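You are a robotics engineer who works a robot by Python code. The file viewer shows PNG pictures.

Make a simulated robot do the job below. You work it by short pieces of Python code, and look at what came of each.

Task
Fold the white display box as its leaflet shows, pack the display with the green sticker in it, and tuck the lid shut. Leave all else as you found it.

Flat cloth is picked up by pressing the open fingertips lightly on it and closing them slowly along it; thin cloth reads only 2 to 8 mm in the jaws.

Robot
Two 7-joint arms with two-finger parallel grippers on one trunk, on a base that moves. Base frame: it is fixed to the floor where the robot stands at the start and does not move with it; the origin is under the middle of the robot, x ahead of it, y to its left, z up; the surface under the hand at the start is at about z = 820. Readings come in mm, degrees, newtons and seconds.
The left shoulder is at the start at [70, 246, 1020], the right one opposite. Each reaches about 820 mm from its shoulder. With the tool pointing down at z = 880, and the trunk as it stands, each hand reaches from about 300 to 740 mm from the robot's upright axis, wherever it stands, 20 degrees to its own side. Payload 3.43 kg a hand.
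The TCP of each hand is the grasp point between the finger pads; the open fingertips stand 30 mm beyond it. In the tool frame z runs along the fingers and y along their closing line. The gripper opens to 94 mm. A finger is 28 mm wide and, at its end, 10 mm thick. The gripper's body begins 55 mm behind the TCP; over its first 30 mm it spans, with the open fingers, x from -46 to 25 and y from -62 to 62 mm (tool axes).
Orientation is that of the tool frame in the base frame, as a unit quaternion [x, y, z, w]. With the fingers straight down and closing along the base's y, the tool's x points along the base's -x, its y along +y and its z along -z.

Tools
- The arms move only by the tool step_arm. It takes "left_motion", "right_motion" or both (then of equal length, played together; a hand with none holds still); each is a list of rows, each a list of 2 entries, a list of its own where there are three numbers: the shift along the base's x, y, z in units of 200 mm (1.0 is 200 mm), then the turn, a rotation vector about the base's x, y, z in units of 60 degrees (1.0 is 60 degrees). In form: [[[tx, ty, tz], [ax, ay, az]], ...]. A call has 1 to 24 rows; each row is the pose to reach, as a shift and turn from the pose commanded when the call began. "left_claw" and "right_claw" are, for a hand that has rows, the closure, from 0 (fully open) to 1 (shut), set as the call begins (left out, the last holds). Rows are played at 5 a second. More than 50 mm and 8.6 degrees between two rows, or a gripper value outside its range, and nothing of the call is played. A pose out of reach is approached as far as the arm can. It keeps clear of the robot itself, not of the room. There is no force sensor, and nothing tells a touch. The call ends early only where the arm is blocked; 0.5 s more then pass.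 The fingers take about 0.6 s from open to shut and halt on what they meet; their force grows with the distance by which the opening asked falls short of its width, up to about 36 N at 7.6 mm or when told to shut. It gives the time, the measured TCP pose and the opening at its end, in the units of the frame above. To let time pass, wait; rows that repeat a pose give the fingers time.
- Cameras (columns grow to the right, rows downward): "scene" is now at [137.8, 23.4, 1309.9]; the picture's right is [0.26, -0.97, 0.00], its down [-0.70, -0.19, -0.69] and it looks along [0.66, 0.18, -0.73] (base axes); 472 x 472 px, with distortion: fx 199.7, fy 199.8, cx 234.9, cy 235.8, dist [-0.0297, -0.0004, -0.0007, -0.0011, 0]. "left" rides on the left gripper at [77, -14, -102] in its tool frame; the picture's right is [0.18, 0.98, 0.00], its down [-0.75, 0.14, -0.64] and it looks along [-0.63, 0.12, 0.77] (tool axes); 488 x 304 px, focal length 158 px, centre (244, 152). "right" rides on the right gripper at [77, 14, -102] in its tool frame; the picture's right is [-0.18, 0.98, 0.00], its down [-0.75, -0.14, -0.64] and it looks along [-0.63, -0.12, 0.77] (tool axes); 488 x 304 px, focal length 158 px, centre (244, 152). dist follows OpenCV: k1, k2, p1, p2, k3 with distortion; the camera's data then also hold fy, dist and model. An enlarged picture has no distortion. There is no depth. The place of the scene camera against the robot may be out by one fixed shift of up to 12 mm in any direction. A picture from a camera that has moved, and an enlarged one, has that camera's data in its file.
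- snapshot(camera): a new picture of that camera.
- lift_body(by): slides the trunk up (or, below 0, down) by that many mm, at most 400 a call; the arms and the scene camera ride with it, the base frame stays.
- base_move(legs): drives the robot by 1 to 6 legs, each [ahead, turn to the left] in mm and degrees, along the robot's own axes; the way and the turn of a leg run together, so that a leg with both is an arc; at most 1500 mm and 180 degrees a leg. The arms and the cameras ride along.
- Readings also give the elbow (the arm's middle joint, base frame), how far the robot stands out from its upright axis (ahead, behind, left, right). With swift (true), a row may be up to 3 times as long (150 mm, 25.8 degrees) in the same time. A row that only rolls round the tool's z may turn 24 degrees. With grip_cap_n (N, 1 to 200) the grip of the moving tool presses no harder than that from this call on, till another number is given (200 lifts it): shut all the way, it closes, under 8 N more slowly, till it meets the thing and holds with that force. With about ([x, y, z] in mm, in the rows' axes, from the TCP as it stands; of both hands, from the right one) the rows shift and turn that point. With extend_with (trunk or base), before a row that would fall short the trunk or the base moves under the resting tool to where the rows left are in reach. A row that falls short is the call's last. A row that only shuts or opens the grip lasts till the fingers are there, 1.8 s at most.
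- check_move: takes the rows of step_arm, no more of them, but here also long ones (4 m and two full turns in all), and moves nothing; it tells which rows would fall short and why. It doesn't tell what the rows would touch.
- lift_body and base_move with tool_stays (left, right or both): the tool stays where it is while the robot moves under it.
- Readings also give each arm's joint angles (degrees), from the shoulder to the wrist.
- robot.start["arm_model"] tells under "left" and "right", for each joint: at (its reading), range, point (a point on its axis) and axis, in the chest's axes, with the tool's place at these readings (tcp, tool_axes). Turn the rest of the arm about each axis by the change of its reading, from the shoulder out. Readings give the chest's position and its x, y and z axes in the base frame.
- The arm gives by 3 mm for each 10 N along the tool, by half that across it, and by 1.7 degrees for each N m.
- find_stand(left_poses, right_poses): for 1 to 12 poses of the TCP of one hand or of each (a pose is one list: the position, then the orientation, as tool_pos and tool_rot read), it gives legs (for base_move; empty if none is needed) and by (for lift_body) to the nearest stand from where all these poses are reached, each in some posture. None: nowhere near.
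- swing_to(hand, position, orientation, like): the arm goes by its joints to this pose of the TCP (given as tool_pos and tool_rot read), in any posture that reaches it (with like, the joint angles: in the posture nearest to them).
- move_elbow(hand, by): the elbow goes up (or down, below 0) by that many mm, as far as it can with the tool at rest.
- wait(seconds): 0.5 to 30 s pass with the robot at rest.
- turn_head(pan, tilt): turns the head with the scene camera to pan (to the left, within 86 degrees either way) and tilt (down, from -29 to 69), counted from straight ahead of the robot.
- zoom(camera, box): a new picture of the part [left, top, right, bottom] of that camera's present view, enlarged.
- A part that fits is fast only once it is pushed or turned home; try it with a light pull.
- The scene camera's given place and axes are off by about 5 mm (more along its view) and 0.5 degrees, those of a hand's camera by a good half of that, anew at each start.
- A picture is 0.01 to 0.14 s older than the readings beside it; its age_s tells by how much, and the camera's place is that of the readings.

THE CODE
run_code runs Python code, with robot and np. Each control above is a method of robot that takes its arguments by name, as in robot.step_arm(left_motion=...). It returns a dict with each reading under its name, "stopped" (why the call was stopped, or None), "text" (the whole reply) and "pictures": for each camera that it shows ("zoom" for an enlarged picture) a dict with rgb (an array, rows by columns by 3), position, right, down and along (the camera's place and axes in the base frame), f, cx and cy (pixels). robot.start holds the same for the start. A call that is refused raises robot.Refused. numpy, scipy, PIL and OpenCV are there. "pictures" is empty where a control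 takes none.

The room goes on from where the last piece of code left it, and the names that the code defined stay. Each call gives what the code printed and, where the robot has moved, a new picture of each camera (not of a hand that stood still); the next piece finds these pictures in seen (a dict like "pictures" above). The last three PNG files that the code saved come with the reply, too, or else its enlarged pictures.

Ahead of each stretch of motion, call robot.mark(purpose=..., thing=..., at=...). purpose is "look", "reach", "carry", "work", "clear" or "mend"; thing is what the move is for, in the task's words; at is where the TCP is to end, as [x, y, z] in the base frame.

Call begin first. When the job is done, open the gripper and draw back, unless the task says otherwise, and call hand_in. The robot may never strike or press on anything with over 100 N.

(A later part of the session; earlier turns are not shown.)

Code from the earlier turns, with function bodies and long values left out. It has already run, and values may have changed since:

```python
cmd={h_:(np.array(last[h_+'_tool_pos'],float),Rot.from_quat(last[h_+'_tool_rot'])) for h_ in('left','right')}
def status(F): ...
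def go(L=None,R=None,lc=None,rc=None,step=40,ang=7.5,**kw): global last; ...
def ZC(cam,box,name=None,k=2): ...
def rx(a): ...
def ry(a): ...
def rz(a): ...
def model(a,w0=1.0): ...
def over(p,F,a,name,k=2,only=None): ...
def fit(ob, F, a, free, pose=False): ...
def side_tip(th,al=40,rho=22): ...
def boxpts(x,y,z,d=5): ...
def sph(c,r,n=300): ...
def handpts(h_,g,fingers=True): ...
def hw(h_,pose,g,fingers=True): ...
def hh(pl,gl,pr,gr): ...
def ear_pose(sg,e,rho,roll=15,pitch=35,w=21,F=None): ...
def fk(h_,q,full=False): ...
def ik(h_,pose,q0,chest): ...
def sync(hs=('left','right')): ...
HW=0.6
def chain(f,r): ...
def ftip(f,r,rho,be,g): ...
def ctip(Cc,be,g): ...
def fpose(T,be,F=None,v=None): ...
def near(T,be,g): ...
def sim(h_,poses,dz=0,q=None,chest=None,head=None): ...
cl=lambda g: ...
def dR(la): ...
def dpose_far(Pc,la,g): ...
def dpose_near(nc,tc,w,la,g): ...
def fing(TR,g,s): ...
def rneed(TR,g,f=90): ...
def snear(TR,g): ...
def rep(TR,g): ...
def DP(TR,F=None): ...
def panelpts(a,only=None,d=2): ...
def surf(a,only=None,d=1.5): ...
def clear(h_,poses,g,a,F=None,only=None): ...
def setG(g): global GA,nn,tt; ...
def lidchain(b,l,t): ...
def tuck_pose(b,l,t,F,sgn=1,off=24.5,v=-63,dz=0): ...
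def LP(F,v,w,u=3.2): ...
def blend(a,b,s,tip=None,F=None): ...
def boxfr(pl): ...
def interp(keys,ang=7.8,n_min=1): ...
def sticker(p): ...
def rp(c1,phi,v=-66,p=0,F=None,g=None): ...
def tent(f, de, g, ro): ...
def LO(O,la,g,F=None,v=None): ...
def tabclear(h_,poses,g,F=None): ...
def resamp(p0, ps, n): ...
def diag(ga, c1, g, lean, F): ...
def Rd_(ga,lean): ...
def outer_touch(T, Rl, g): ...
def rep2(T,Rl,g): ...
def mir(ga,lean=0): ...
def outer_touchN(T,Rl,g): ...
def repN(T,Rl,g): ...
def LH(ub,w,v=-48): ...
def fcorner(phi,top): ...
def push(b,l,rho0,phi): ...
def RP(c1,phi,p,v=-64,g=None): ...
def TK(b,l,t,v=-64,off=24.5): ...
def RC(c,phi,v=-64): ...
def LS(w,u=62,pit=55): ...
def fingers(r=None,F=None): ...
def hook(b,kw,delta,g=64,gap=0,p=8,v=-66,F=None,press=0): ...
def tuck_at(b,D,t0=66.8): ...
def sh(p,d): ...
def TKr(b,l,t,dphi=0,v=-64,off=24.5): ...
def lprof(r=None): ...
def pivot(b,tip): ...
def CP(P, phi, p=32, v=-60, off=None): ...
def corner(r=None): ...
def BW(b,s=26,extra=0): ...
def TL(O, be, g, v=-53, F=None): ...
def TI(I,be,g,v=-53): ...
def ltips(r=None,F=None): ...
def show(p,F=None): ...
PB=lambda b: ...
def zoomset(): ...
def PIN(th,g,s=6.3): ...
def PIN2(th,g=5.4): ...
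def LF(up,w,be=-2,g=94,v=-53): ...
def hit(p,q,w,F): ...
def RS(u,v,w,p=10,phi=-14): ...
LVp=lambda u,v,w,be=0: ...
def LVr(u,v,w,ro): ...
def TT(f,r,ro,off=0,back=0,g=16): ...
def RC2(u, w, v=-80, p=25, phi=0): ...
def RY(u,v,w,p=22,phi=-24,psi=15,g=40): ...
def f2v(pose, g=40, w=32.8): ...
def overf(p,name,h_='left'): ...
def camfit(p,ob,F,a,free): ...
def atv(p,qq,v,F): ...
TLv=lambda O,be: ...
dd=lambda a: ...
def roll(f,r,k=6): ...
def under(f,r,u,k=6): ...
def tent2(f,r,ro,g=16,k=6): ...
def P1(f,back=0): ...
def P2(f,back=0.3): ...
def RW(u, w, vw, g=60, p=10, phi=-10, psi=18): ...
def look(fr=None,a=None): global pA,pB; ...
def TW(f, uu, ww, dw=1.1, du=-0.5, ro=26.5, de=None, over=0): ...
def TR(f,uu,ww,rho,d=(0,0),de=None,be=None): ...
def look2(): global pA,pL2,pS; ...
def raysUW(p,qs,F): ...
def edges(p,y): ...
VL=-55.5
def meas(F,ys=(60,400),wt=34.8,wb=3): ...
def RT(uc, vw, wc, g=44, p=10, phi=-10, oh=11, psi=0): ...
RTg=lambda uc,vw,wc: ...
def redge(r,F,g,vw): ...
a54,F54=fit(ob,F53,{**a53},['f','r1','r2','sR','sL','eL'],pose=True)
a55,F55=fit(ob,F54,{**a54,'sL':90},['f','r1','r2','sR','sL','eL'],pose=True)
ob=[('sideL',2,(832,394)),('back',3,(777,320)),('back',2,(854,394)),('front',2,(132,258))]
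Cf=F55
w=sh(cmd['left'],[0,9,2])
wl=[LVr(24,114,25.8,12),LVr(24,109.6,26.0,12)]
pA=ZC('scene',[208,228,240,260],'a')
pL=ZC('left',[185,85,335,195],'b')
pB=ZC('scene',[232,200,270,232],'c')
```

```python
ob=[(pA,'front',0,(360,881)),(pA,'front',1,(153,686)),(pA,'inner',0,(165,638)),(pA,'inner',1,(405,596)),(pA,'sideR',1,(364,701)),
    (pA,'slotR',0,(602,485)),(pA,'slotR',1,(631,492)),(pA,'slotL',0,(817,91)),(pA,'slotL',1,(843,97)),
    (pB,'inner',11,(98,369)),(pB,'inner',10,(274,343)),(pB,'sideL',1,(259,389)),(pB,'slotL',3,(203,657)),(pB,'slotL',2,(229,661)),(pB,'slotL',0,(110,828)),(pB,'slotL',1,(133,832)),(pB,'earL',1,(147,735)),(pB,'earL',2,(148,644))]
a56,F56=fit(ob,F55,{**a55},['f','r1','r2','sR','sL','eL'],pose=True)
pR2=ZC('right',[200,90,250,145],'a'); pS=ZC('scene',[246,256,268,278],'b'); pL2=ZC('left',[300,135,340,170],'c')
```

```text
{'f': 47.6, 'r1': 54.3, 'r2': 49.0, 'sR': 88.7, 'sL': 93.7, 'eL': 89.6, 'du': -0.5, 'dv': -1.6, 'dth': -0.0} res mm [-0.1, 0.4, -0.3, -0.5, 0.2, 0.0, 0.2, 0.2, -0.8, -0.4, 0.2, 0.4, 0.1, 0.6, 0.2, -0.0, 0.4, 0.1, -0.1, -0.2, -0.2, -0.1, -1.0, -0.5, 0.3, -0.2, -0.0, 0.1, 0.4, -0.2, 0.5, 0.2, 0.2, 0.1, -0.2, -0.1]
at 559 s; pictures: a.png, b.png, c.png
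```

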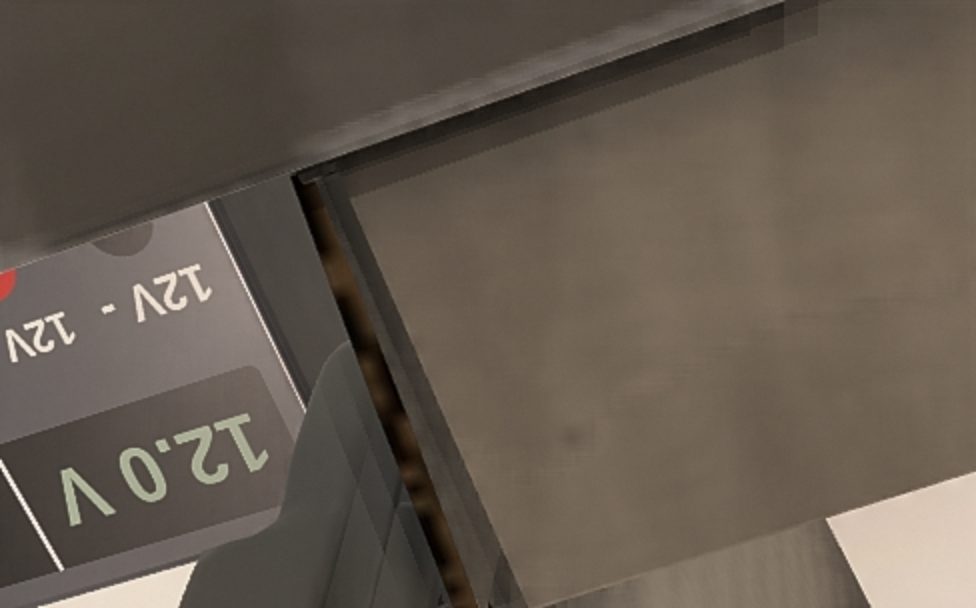

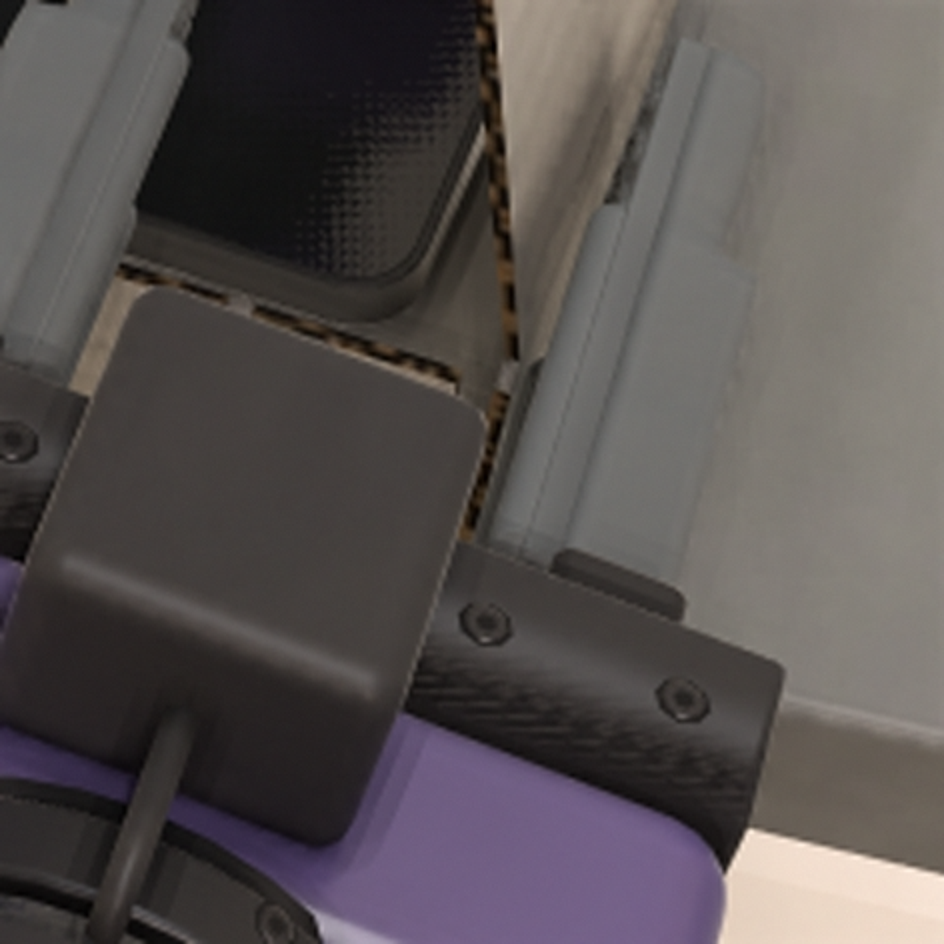

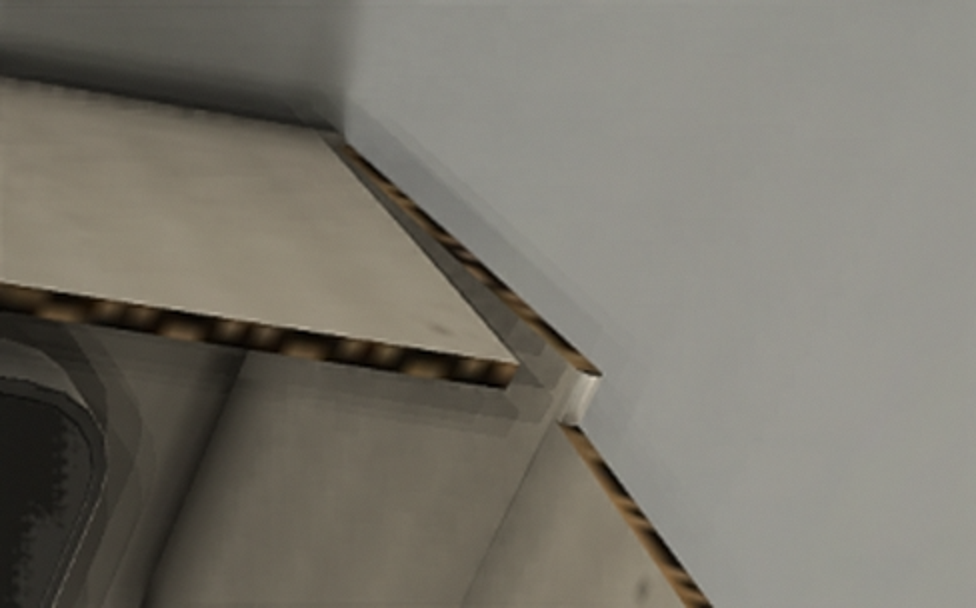

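```python
Cf=F56
w=sh(cmd['right'],[0,-1.7,0])
robot.mark(purpose='mend',thing='rear wall against the far side wall',at=w[0].round(0).tolist())
go(R=[w],step=3)
go(R=[w,w,w],rc=cl(40),grip_cap_n=9)
status(Cf)
pR2=ZC('right',[200,95,250,150],'a'); pA=ZC('scene',[208,228,240,260],'b'); pL2=ZC('left',[300,135,340,170],'c')
```

```text
left tip [ 25.4 108.5  24.1] err [ 1.1 -2.8 -1.9] [ 0.2  0.1 -0. ] w 16.3 q [93.3, 19.0, 92.4, 59.2, -64.4, -102.0, -114.4]
right tip [ 93.5 -61.3  36.1] err [-0.3 -3.7  3.3] [-0.   0.7  0.1] w 41.2 q [107.3, -6.0, 59.9, 111.0, -17.4, 128.8, -87.7]
t 560.3 chest [17.0, 10.1, 1015.5] stopped None
at 560 s; pictures: scene, right, a.png, b.png, c.png
```

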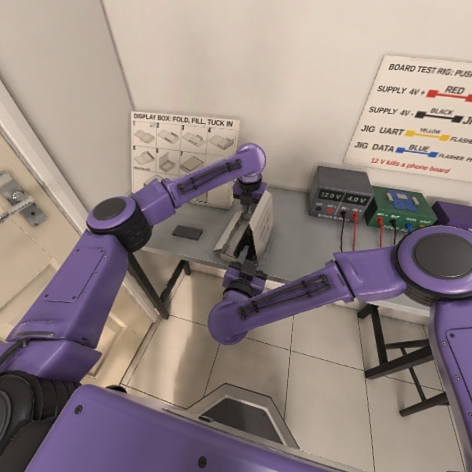

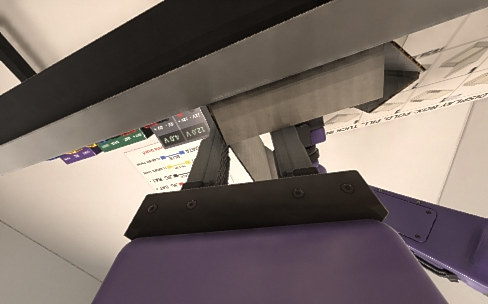

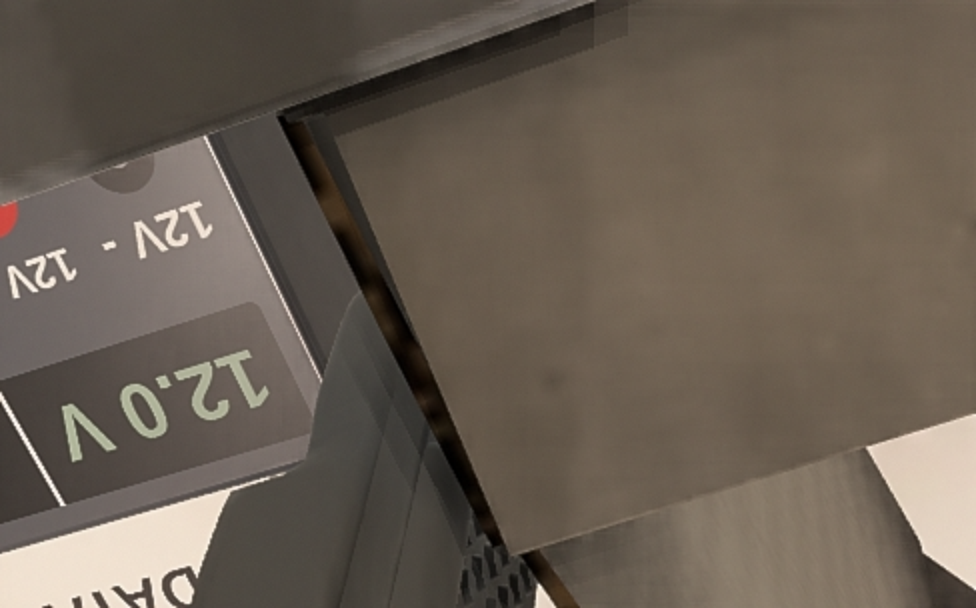

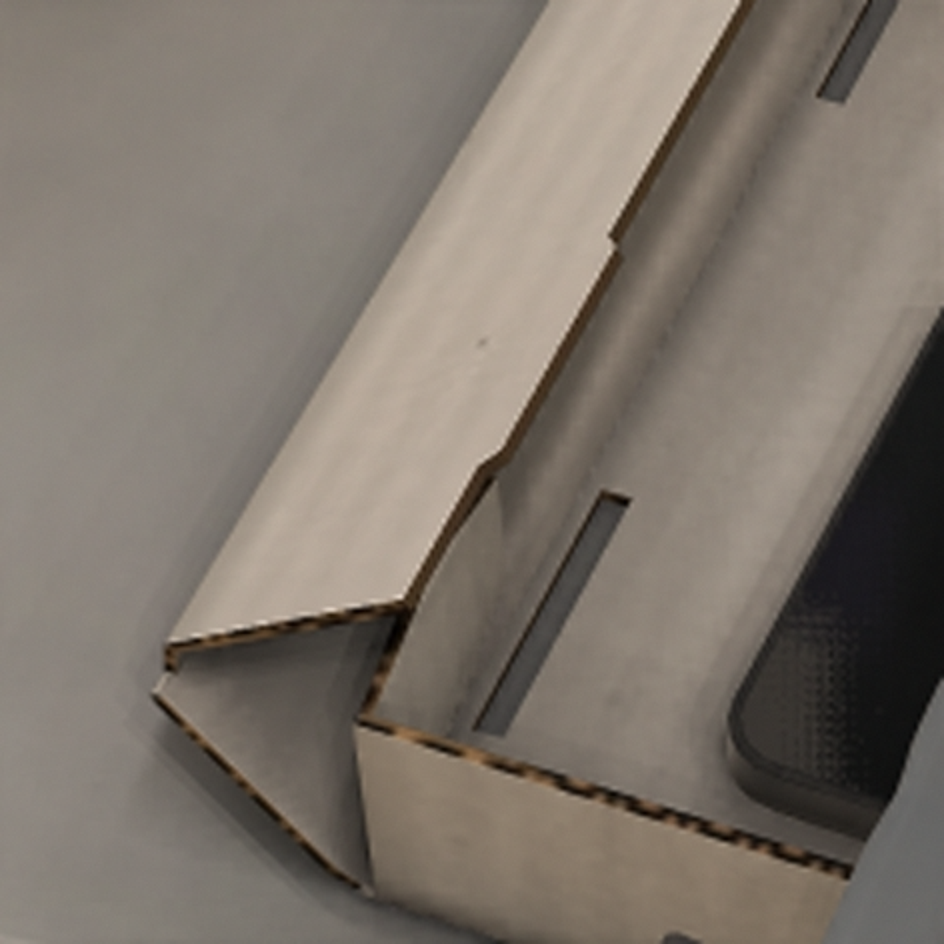

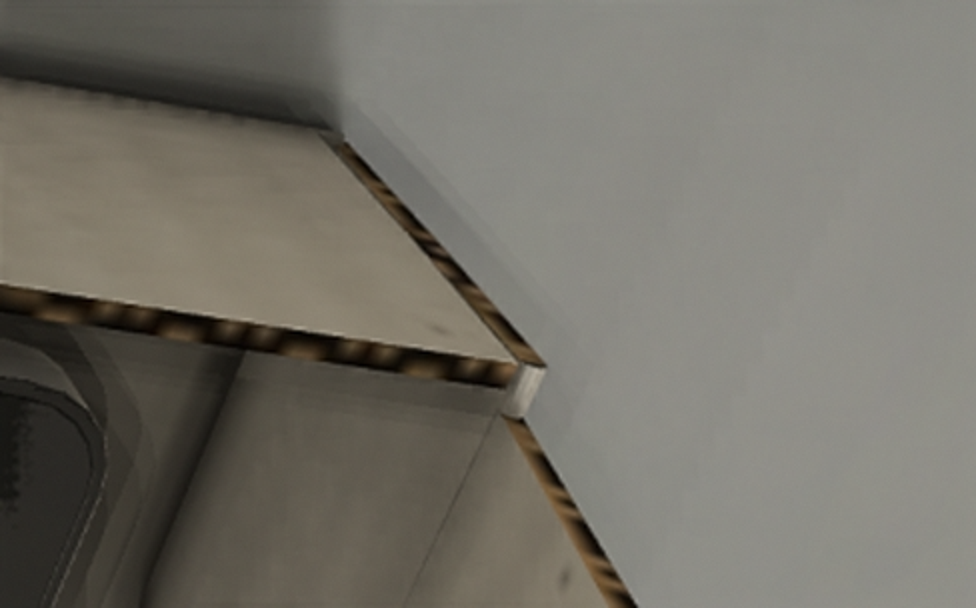

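```python
w=sh(cmd['left'],[0,7,3])
robot.mark(purpose='clear',thing='far side wall of the display box',at=w[0].round(0).tolist())
go(L=[w],step=4)
status(Cf)
pL2=ZC('left',[295,135,335,170],'a'); pB=ZC('scene',[232,200,270,232],'b'); pA=ZC('scene',[208,228,240,260],'c')
```

```text
left tip [ 25.2 115.9  28.4] err [ 0.8 -2.4 -0.6] [ 0.1  0.1 -0. ] w 16.3 q [93.6, 17.2, 92.6, 55.7, -64.0, -102.3, -115.9]
right tip [ 93.5 -61.3  36.1] err [-0.3 -3.7  3.3] [-0.   0.7  0.1] w 41.2 q [107.3, -6.1, 59.9, 110.9, -17.4, 128.8, -87.7]
t 561.1 chest [16.9, 10.0, 1015.6] stopped None
at 561 s; pictures: scene, left, a.png, b.png, c.png
```

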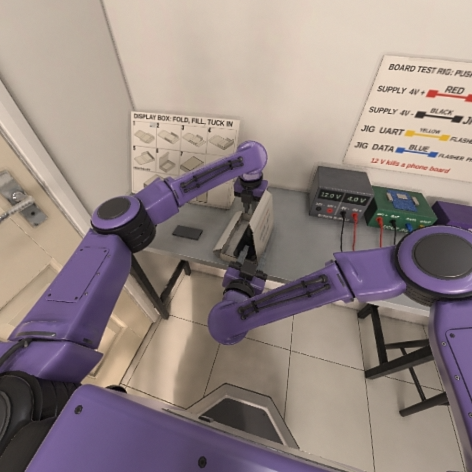

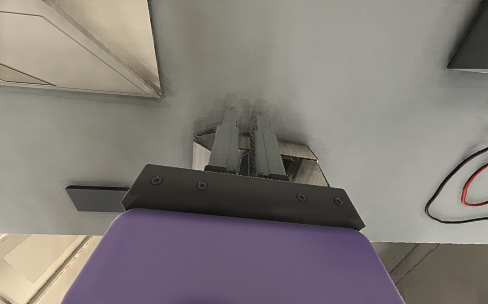

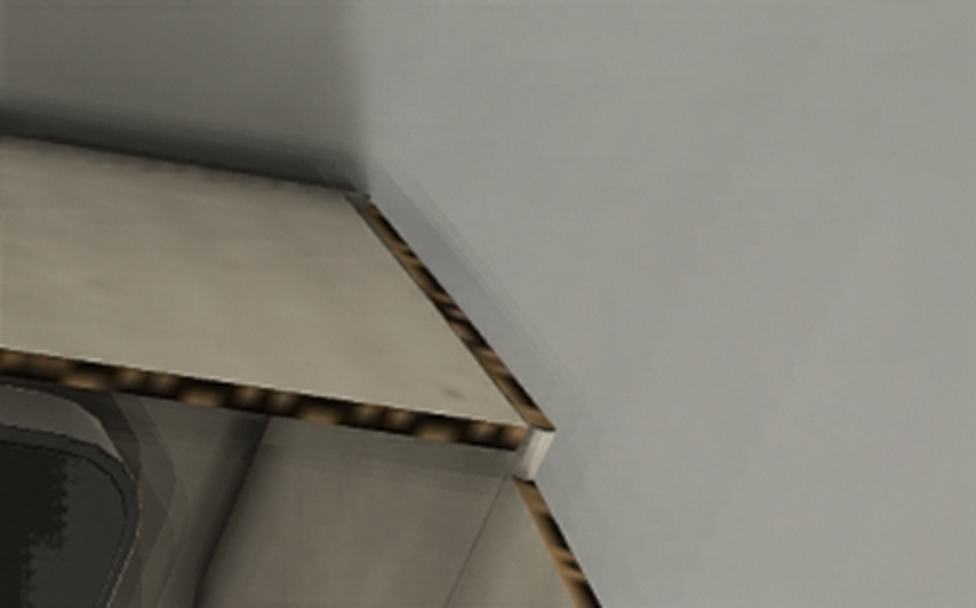

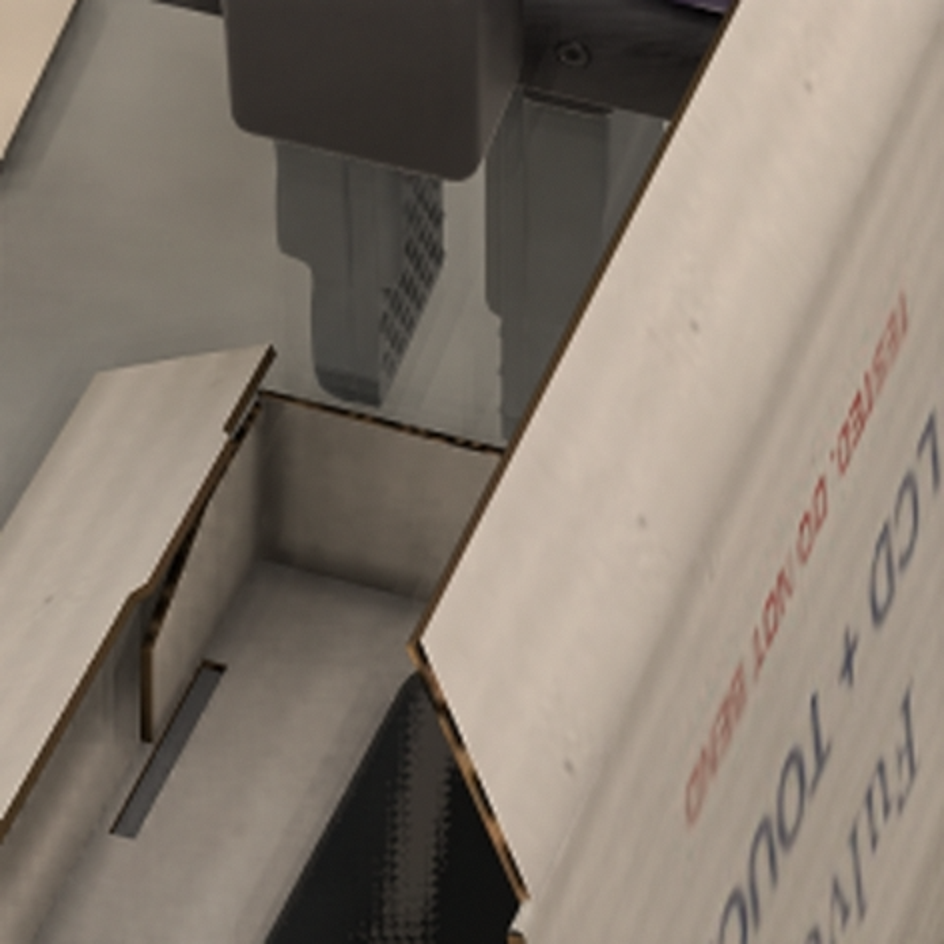

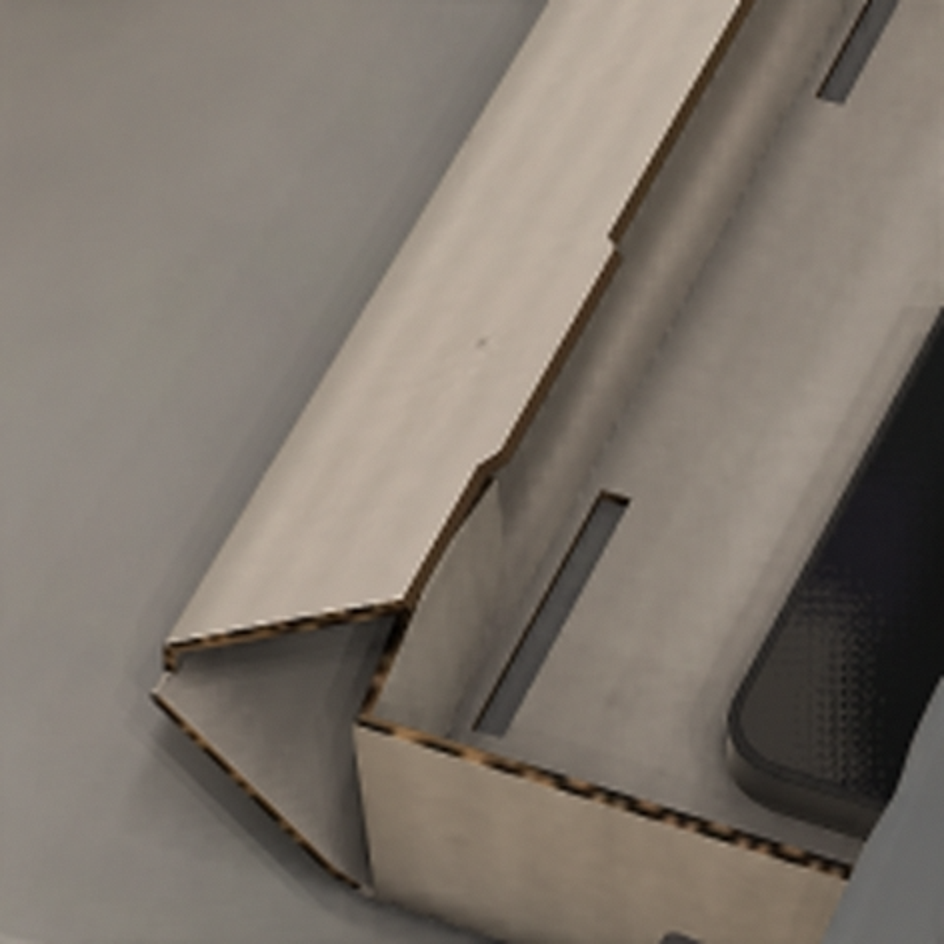

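```python
import inspect
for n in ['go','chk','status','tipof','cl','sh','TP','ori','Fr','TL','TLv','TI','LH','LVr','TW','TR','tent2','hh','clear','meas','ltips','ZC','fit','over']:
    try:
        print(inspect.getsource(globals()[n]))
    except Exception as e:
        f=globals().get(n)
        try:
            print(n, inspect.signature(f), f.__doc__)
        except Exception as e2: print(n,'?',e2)
print(F56, a56, VL)
status(F56)
p=ZC('scene',[205,180,335,310],'s1')
p2=ZC('scene',[208,228,240,260],'s2')
```

```text
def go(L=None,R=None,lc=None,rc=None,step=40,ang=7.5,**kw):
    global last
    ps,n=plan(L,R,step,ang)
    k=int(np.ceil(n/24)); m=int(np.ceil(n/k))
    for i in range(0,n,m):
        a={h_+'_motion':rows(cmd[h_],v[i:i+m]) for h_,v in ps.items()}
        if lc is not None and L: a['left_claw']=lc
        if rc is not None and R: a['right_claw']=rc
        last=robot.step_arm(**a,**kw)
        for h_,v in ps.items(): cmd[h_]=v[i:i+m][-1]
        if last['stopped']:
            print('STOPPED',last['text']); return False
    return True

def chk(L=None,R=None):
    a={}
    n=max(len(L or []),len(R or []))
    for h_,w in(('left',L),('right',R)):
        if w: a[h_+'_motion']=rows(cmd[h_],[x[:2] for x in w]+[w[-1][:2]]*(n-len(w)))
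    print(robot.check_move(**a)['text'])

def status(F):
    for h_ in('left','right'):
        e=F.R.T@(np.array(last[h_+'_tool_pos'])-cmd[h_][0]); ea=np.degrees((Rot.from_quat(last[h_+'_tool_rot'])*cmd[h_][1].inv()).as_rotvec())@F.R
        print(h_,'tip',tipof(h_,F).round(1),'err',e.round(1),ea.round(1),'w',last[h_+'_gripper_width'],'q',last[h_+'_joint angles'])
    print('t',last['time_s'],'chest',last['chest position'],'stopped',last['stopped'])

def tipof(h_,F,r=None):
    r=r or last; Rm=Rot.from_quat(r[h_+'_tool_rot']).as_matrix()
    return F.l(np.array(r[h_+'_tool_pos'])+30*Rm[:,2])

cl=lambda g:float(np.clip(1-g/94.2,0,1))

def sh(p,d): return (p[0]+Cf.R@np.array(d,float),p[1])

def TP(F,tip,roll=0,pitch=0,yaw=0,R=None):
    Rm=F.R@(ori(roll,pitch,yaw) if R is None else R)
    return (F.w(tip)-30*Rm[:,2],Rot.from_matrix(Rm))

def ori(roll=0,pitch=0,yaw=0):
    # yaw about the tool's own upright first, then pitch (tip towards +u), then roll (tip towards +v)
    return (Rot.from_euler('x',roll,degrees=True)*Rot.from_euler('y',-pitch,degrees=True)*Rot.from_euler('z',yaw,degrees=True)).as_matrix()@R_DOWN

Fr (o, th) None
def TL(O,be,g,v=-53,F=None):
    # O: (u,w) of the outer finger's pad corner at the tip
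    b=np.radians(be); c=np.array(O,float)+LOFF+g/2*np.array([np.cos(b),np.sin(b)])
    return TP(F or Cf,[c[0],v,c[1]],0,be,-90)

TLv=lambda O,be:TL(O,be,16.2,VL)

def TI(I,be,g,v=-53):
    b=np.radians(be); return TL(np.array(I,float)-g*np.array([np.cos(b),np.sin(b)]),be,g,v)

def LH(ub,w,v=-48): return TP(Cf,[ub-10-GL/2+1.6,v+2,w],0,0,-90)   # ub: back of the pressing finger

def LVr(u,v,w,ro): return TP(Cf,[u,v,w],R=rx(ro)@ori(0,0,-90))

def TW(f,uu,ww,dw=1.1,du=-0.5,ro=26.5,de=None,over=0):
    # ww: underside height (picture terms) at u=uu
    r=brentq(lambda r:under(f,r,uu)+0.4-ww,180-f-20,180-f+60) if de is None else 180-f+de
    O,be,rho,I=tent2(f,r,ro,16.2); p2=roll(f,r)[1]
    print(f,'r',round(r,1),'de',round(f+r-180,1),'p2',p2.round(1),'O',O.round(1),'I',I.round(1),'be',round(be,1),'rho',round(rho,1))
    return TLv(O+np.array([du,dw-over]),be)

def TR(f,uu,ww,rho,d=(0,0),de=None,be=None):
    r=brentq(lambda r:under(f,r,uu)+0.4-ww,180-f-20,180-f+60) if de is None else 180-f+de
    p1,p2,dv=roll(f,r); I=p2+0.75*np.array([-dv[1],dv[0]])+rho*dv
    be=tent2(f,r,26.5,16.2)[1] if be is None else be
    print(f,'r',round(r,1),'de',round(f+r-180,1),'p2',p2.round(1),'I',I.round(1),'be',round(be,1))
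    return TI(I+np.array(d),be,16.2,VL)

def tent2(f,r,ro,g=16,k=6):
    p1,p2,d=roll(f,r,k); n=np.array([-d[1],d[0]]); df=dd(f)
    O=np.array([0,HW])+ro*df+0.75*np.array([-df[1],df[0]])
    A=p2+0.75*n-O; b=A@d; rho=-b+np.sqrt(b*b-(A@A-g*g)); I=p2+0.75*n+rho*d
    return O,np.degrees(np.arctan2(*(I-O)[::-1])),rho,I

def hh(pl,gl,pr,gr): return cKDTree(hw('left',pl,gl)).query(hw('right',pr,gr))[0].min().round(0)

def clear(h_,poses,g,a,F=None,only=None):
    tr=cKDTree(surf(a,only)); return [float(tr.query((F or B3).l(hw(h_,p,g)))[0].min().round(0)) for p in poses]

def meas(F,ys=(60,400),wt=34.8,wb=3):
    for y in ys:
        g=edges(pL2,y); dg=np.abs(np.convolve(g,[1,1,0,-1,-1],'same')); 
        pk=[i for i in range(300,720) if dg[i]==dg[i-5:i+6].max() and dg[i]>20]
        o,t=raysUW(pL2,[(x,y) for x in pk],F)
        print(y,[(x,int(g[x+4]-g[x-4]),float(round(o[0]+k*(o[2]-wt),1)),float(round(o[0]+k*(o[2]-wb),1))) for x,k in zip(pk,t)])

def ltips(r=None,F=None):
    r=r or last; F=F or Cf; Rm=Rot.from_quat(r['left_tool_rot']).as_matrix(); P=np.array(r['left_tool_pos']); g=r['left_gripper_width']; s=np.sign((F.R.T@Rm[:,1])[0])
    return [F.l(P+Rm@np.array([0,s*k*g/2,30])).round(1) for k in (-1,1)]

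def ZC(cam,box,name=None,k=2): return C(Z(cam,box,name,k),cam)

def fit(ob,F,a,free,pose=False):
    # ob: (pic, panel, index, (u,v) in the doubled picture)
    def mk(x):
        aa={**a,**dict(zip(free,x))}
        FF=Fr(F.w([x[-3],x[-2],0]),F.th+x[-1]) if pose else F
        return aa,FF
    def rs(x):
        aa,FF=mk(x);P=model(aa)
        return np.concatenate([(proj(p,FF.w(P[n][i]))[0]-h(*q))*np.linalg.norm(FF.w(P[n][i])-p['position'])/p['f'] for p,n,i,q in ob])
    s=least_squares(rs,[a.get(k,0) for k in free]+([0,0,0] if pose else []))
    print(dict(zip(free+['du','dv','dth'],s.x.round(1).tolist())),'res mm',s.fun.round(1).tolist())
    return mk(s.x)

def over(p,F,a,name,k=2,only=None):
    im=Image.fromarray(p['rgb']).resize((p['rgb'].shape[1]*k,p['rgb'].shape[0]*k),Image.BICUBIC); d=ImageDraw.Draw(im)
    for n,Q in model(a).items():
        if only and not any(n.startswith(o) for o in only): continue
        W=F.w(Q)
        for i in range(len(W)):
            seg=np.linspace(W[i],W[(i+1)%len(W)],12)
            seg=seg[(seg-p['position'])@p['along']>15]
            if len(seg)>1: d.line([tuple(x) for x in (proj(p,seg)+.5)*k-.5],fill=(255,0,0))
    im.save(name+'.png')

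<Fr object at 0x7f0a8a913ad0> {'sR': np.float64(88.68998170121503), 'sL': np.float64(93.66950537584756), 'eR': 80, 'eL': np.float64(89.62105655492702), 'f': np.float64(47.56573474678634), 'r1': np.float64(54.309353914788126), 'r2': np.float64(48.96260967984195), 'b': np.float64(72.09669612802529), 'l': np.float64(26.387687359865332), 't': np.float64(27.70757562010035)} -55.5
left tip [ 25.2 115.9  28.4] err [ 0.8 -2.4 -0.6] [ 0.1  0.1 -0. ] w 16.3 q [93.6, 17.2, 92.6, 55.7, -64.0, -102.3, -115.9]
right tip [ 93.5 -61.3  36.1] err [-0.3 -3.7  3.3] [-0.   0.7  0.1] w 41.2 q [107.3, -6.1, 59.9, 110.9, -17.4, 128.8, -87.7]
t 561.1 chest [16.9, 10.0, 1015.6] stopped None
at 561 s; pictures: s1.png, s2.png
```

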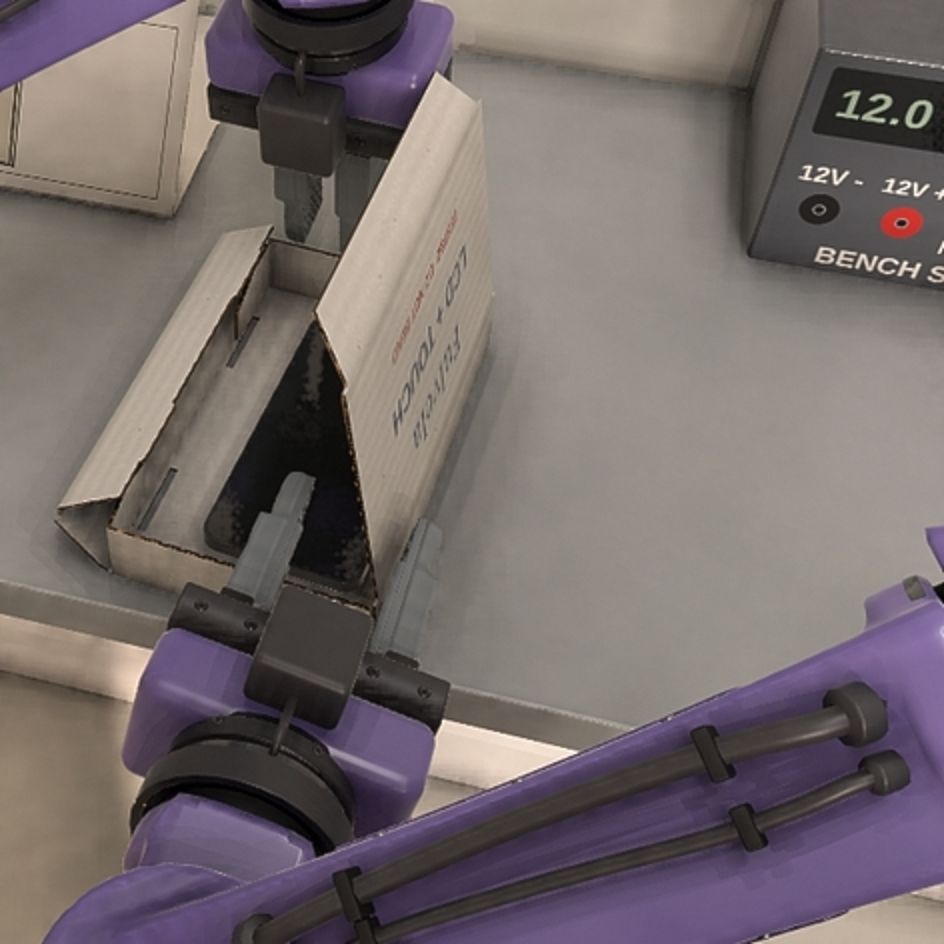

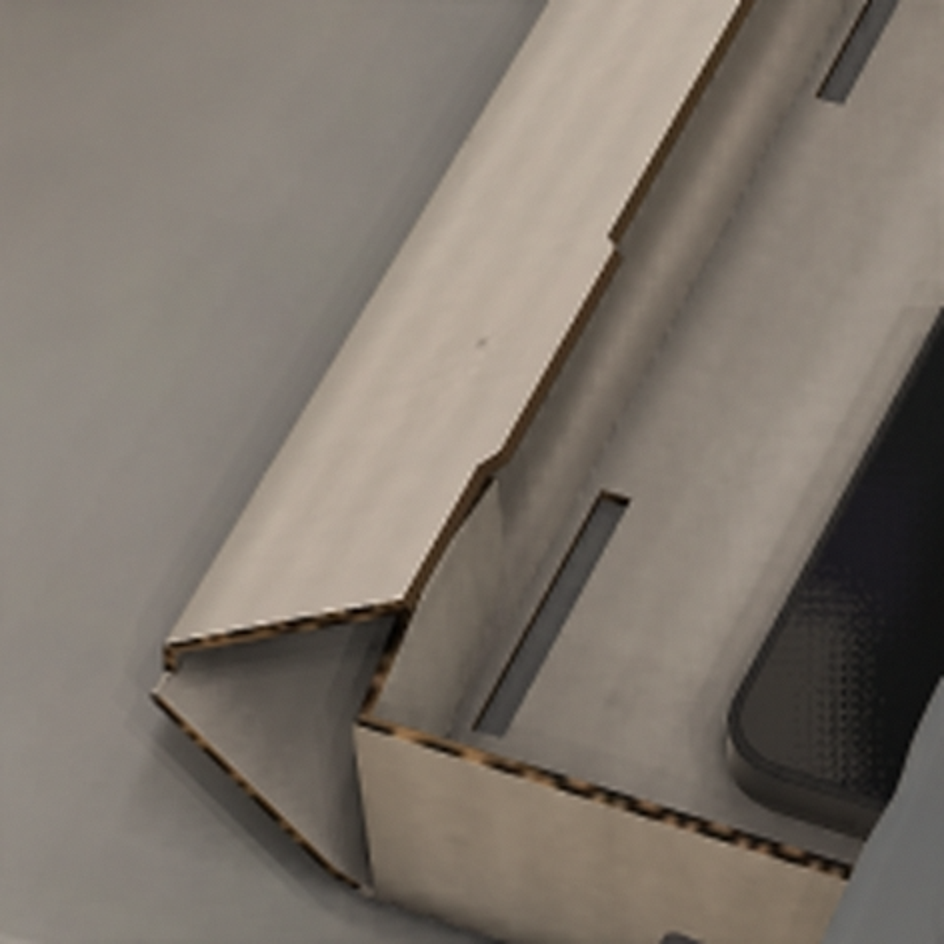

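```python
print(F56.o,F56.th,HW)
pf=ZC('scene',[232,200,270,232],'s3')
```

```text
[531.25314908 294.16783603 821.        ] -82.46718412266841 0.6
at 561 s; pictures: s3.png
```

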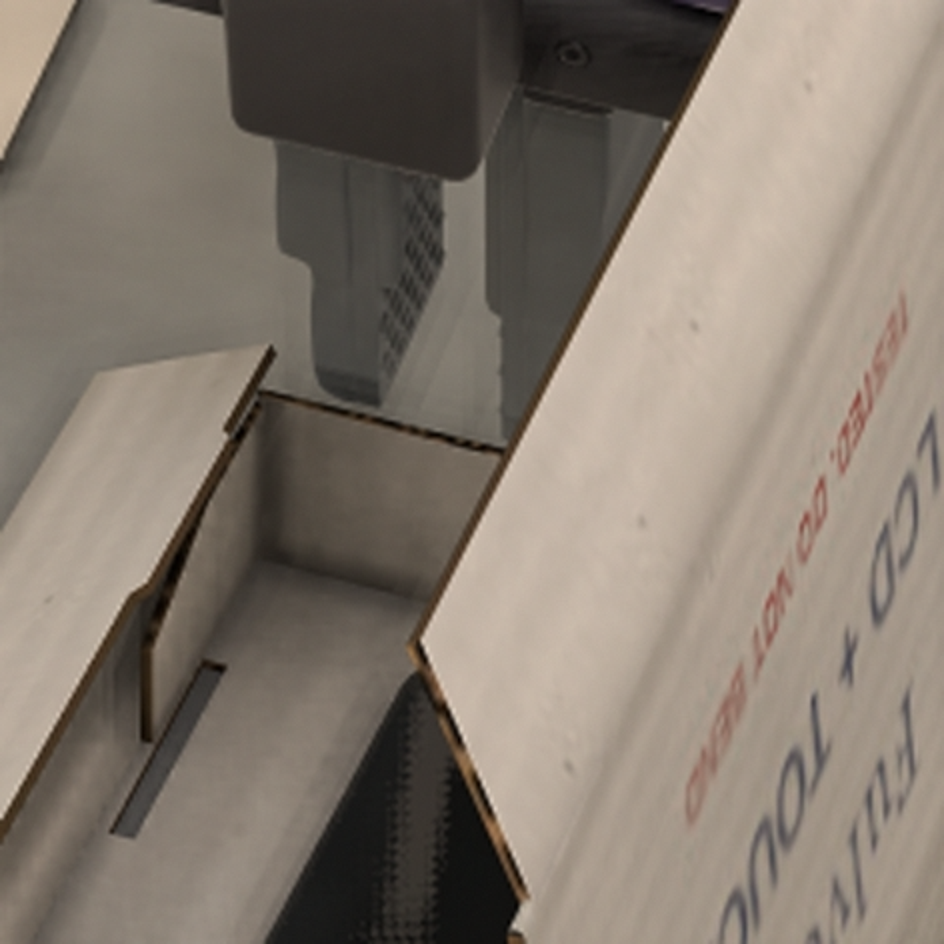

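```python
ob=[(p2,'front',0,(364,889)),(p2,'front',1,(154,694)),(p2,'inner',0,(167,648)),(p2,'inner',1,(406,604)),(p2,'sideR',1,(361,720)),
    (p2,'slotR',0,(602,492)),(p2,'slotR',1,(630,499)),(p2,'slotR',3,(472,730)),(p2,'slotR',2,(500,737)),(p2,'slotL',0,(817,97)),(p2,'slotL',1,(843,103)),
    (pf,'slotL',3,(204,659)),(pf,'slotL',2,(226,665)),(pf,'slotL',0,(111,832)),(pf,'slotL',1,(133,838)),(pf,'sideL',1,(259,393)),(pf,'earL',1,(147,741)),(pf,'earL',2,(147,644)),(pf,'inner',10,(272,348)),(pf,'inner',11,(98,374)),
    (pf,'tuck',2,(415,645))]
a57,F57=fit(ob[:-1],F56,a56,['sR','sL','eL','f','r1','r2'],pose=True)
print(F56.l(F57.o),F57.th)
a57['b']=92.5
pT=ZC('scene',[205,180,335,310],'s1')
a57b,_=fit([(pT,'tuck',1,(343,385)),(pT,'tuck',2,(440,72))],F57,a57,['l','t'])
over(pT,F57,{**a57,'l':a57b['l'],'t':a57b['t']},'o1')
```

```text
{'sR': 86.1, 'sL': 93.2, 'eL': 89.7, 'f': 47.3, 'r1': 58.4, 'r2': 44.9, 'du': 0.4, 'dv': -1.0, 'dth': 0.1} res mm [-0.4, 0.3, -0.4, -0.6, 0.2, -0.1, 0.2, 0.1, -1.1, -0.5, 0.2, 0.3, 0.3, 0.5, 0.5, 0.2, 0.6, 0.4, 0.2, -0.1, 0.3, 0.1, 0.1, 0.1, 0.3, 0.2, 0.1, -0.0, 0.4, 0.0, -1.0, -0.6, 0.1, -0.3, -0.1, 0.2, -0.1, -0.1, -0.2, -0.1]
[ 0.36725829 -1.00415937  0.        ] -82.39061784658055
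{'l': -1.2, 't': 82.2} res mm [-2.9, -14.2, 3.9, 11.6]
at 561 s; pictures: s1.png, o1.png
```

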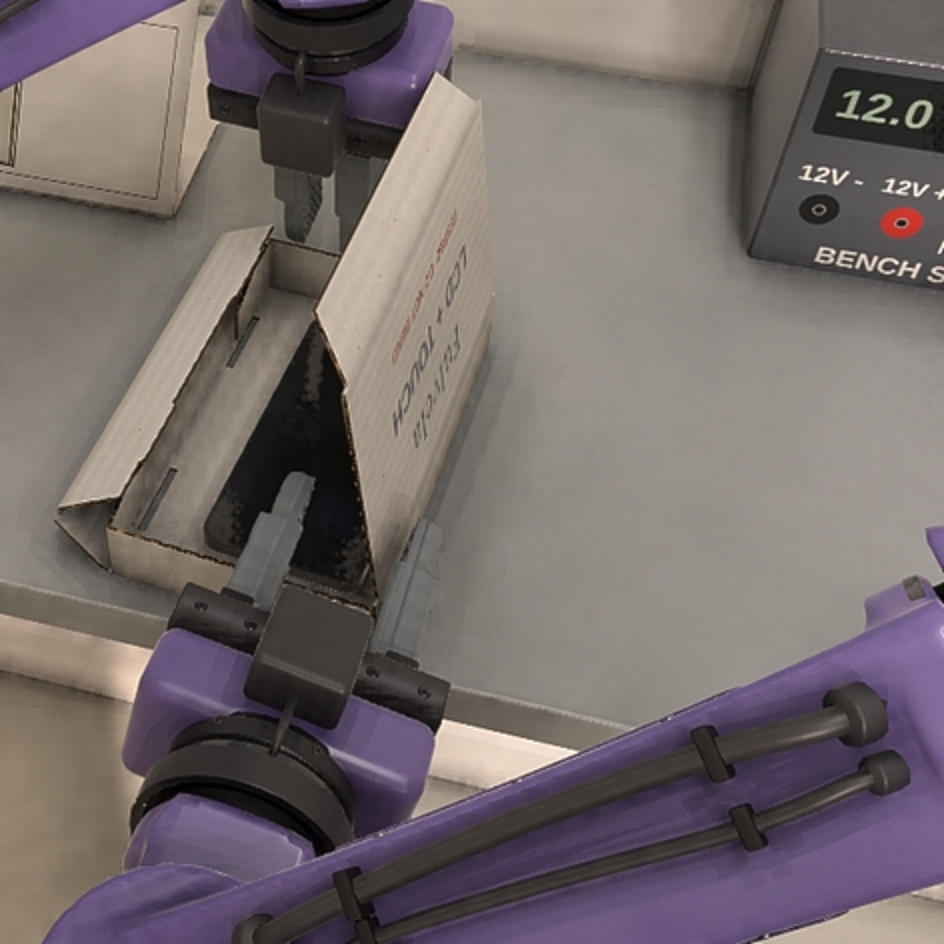

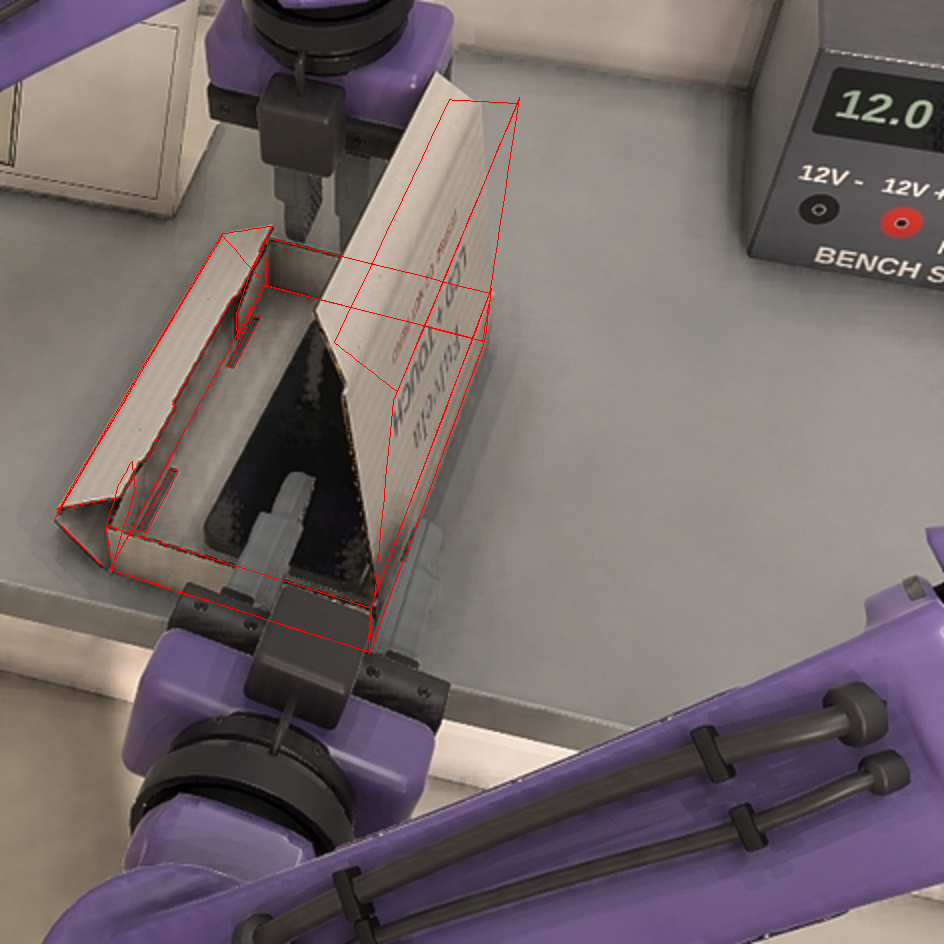

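```python
a57b,_=fit([(pT,'tuck',1,(316,310)),(pT,'tuck',2,(440,72)),(pT,'lid',1,(343,392))],F57,a57,['l','t'])
a57=a57b; a57['eR']=88
Cf=F57; VL=-15
print({k:round(float(v),1) for k,v in a57.items()})
M=model(a57,HW); print('lid',M['lid'][1].round(1),'tuck',M['tuck'][1].round(1))
def lidpush(p,g,a=a57):
    P=Cf.l(hw('left',p,g)); P=P[np.abs(P[:,1])<88]
    for l in np.arange(a['l'],-60,-1.):
        Mx=model({**a,'l':l},HW); A=Mx['lid'][0][[0,2]];B=Mx['lid'][1][[0,2]];Cc=Mx['tuck'][1][[0,2]]
        ws=np.array([A[1],B[1],Cc[1]]); us=np.array([A[0],B[0],Cc[0]])
        Q=P[(P[:,2]>ws[0])&(P[:,2]<ws.max()+1)]
        if (Q[:,0]<np.interp(Q[:,2],ws,us)-1).all(): return round(float(l),0)
poses=[]
for f in (47,55,65,75,85,90):
    poses.append(TW(f,0,0,de=f+103.3-180 if f<60 else f+104-180))
poses+= [TLv([0.5,26],17),TLv([0.3,20],0),TLv([0,13],0)]
gs=[16.2]*len(poses)
poses+=[TI([5.4,11],-13,10.5,VL),TI([5.4,11],-20,13,VL),TI([5.4,11],-28,16,VL)]; gs+=[10.5,13,16]
for p_,g in zip(poses,gs): print(hh(p_,g,cmd['right'],41),lidpush(p_,g),tabclear('left',[p_],g))
```

```text
{'l': 6.8, 't': 35.4} res mm [-0.0, -1.1, -1.8, -2.3, 2.2, 0.0]
{'sR': 86.1, 'sL': 93.2, 'eR': 88.0, 'eL': 89.7, 'f': 47.3, 'r1': 58.4, 'r2': 44.9, 'b': 92.5, 'l': 6.8, 't': 35.4}
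lid [ 93.  -90.5 138.2] tuck [ 75.  -74.5 156.3]
47 r 103.3 de -29.7 p2 [-21.5  28.6] O [-18.6  19.5] I [-12.6  34.5] be 68.3 rho 10.6
55 r 103.3 de -21.7 p2 [-17.4  31.3] O [-15.8  21.9] I [-7.8 36. ] be 60.3 rho 10.6
65 r 104 de -11 p2 [-11.8  33.9] O [-11.9  24.3] I [-1.4 36.6] be 49.6 rho 10.7
75 r 104 de -1 p2 [-5.8 35.4] O [-7.6 26. ] I [ 4.9 36.3] be 39.6 rho 10.7
85 r 104 de 9 p2 [ 0.3 35.9] O [-3.1 26.9] I [11.  34.9] be 29.6 rho 10.7
90 r 104 de 14 p2 [ 3.4 35.7] O [-0.8 27.1] I [14.  33.9] be 24.6 rho 10.7
78.0 7.0 [9.0]
72.0 7.0 [13.0]
65.0 7.0 [17.0]
58.0 7.0 [20.0]
52.0 7.0 [22.0]
49.0 7.0 [23.0]
47.0 7.0 [22.0]
42.0 7.0 [19.0]
42.0 7.0 [12.0]
35.0 4.0 [8.0]
29.0 -4.0 [6.0]
23.0 -18.0 [5.0]
at 561 s; pictures: none, as the robot has not moved
```

```python
pW=ZC('scene',[110,150,270,310],'s1')
pLf=ZC('left',[0,0,488,304],'s2')
```

```text
at 561 s; pictures: s1.png, s2.png
```

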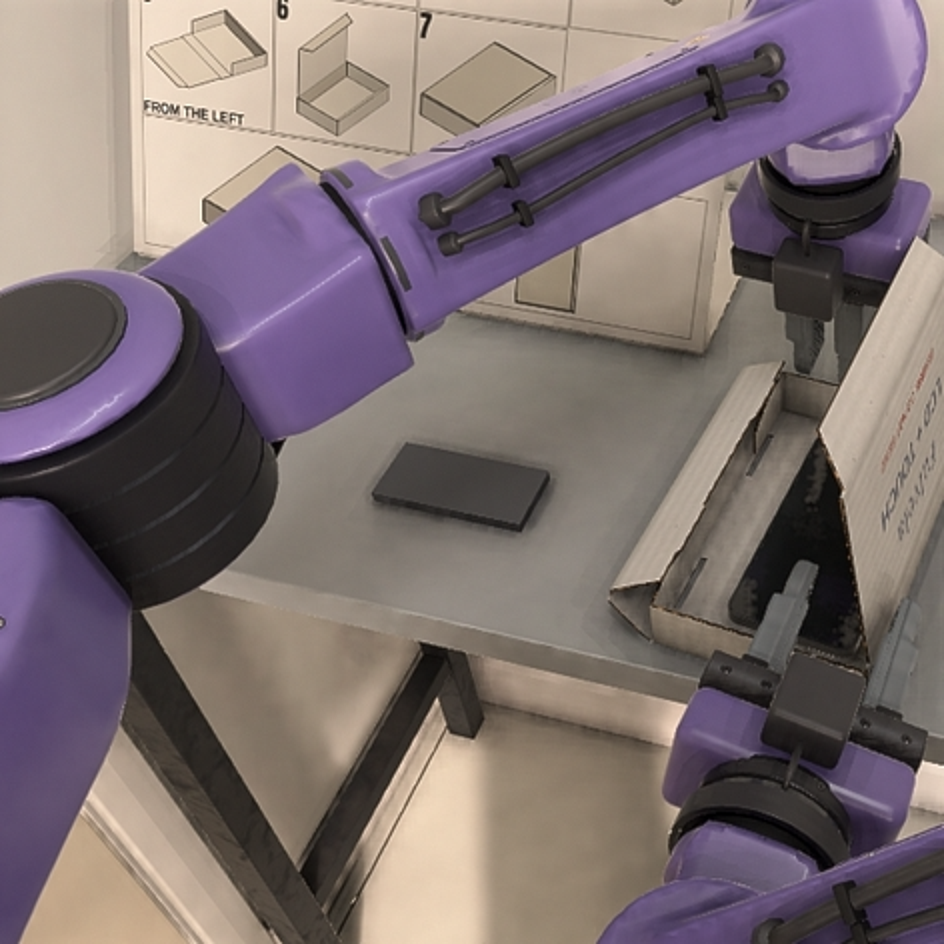

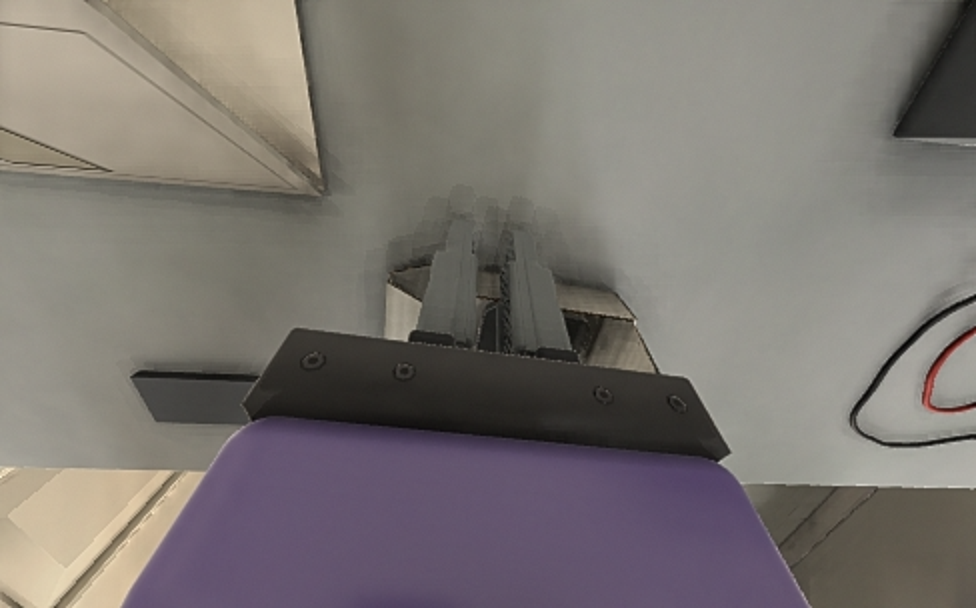

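```python
pad=[hit(pW,q,6,Cf) for q in [(405,444),(550,470),(521,522),(372,494)]]; print(pad)
print('leaflet corner',hit(pW,(703,352),0,Cf),hit(pW,(135,255),0,Cf))
for f in (47,55):
  for be_off in (0,):
    p_=TW(f,0,0,de=f+103.3-180)
    P=Cf.l(hw('left',p_,16.2)); m=(P[:,0]<-80)
    print(P[m][np.argsort(P[m][:,2])[:3]].round(0), P.min(0).round(0),P.max(0).round(0))
for ro in (26.5,28,29.5):
    O,be,rho,I=tent2(47.3,103.3,ro,16.2); print(ro,O.round(1),round(be,1),round(rho,1))
    O,be,rho,I=tent2(47.3,103.3,ro,20); print('  g20',ro,O.round(1),round(be,1),round(rho,1))
```

```text
[array([-191.7,  -18.8,    6. ]), array([-102.2,   -7.5,    6. ]), array([-98.3, -49.3,   6. ]), array([-186.8,  -60.6,    6. ])]
leaflet corner [-63.7 129.1   0. ] [-480.8   84.3   -0. ]
47 r 103.3 de -29.7 p2 [-21.5  28.6] O [-18.6  19.5] I [-12.6  34.5] be 68.3 rho 10.6
[[-114.  -20.    9.]
 [-114.  -30.    9.]
 [-114.    5.    9.]] [-275.  -70.    9.] [ -9.  91. 163.]
55 r 103.3 de -21.7 p2 [-17.4  31.3] O [-15.8  21.9] I [-7.8 36. ] be 60.3 rho 10.6
[[-112.  -25.   25.]
 [-112.  -20.   25.]
 [-112.  -15.   25.]] [-258.  -70.   13.] [ -3.  91. 193.]
26.5 [-18.5  19.6] 68.0 10.6
  g20 26.5 [-18.5  19.6] 59.8 15.2
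28 [-19.5  20.7] 61.7 11.3
  g20 28 [-19.5  20.7] 55.0 15.7
29.5 [-20.6  21.8] 55.7 11.8
  g20 29.5 [-20.6  21.8] 50.5 15.9
at 561 s; pictures: none, as the robot has not moved
```

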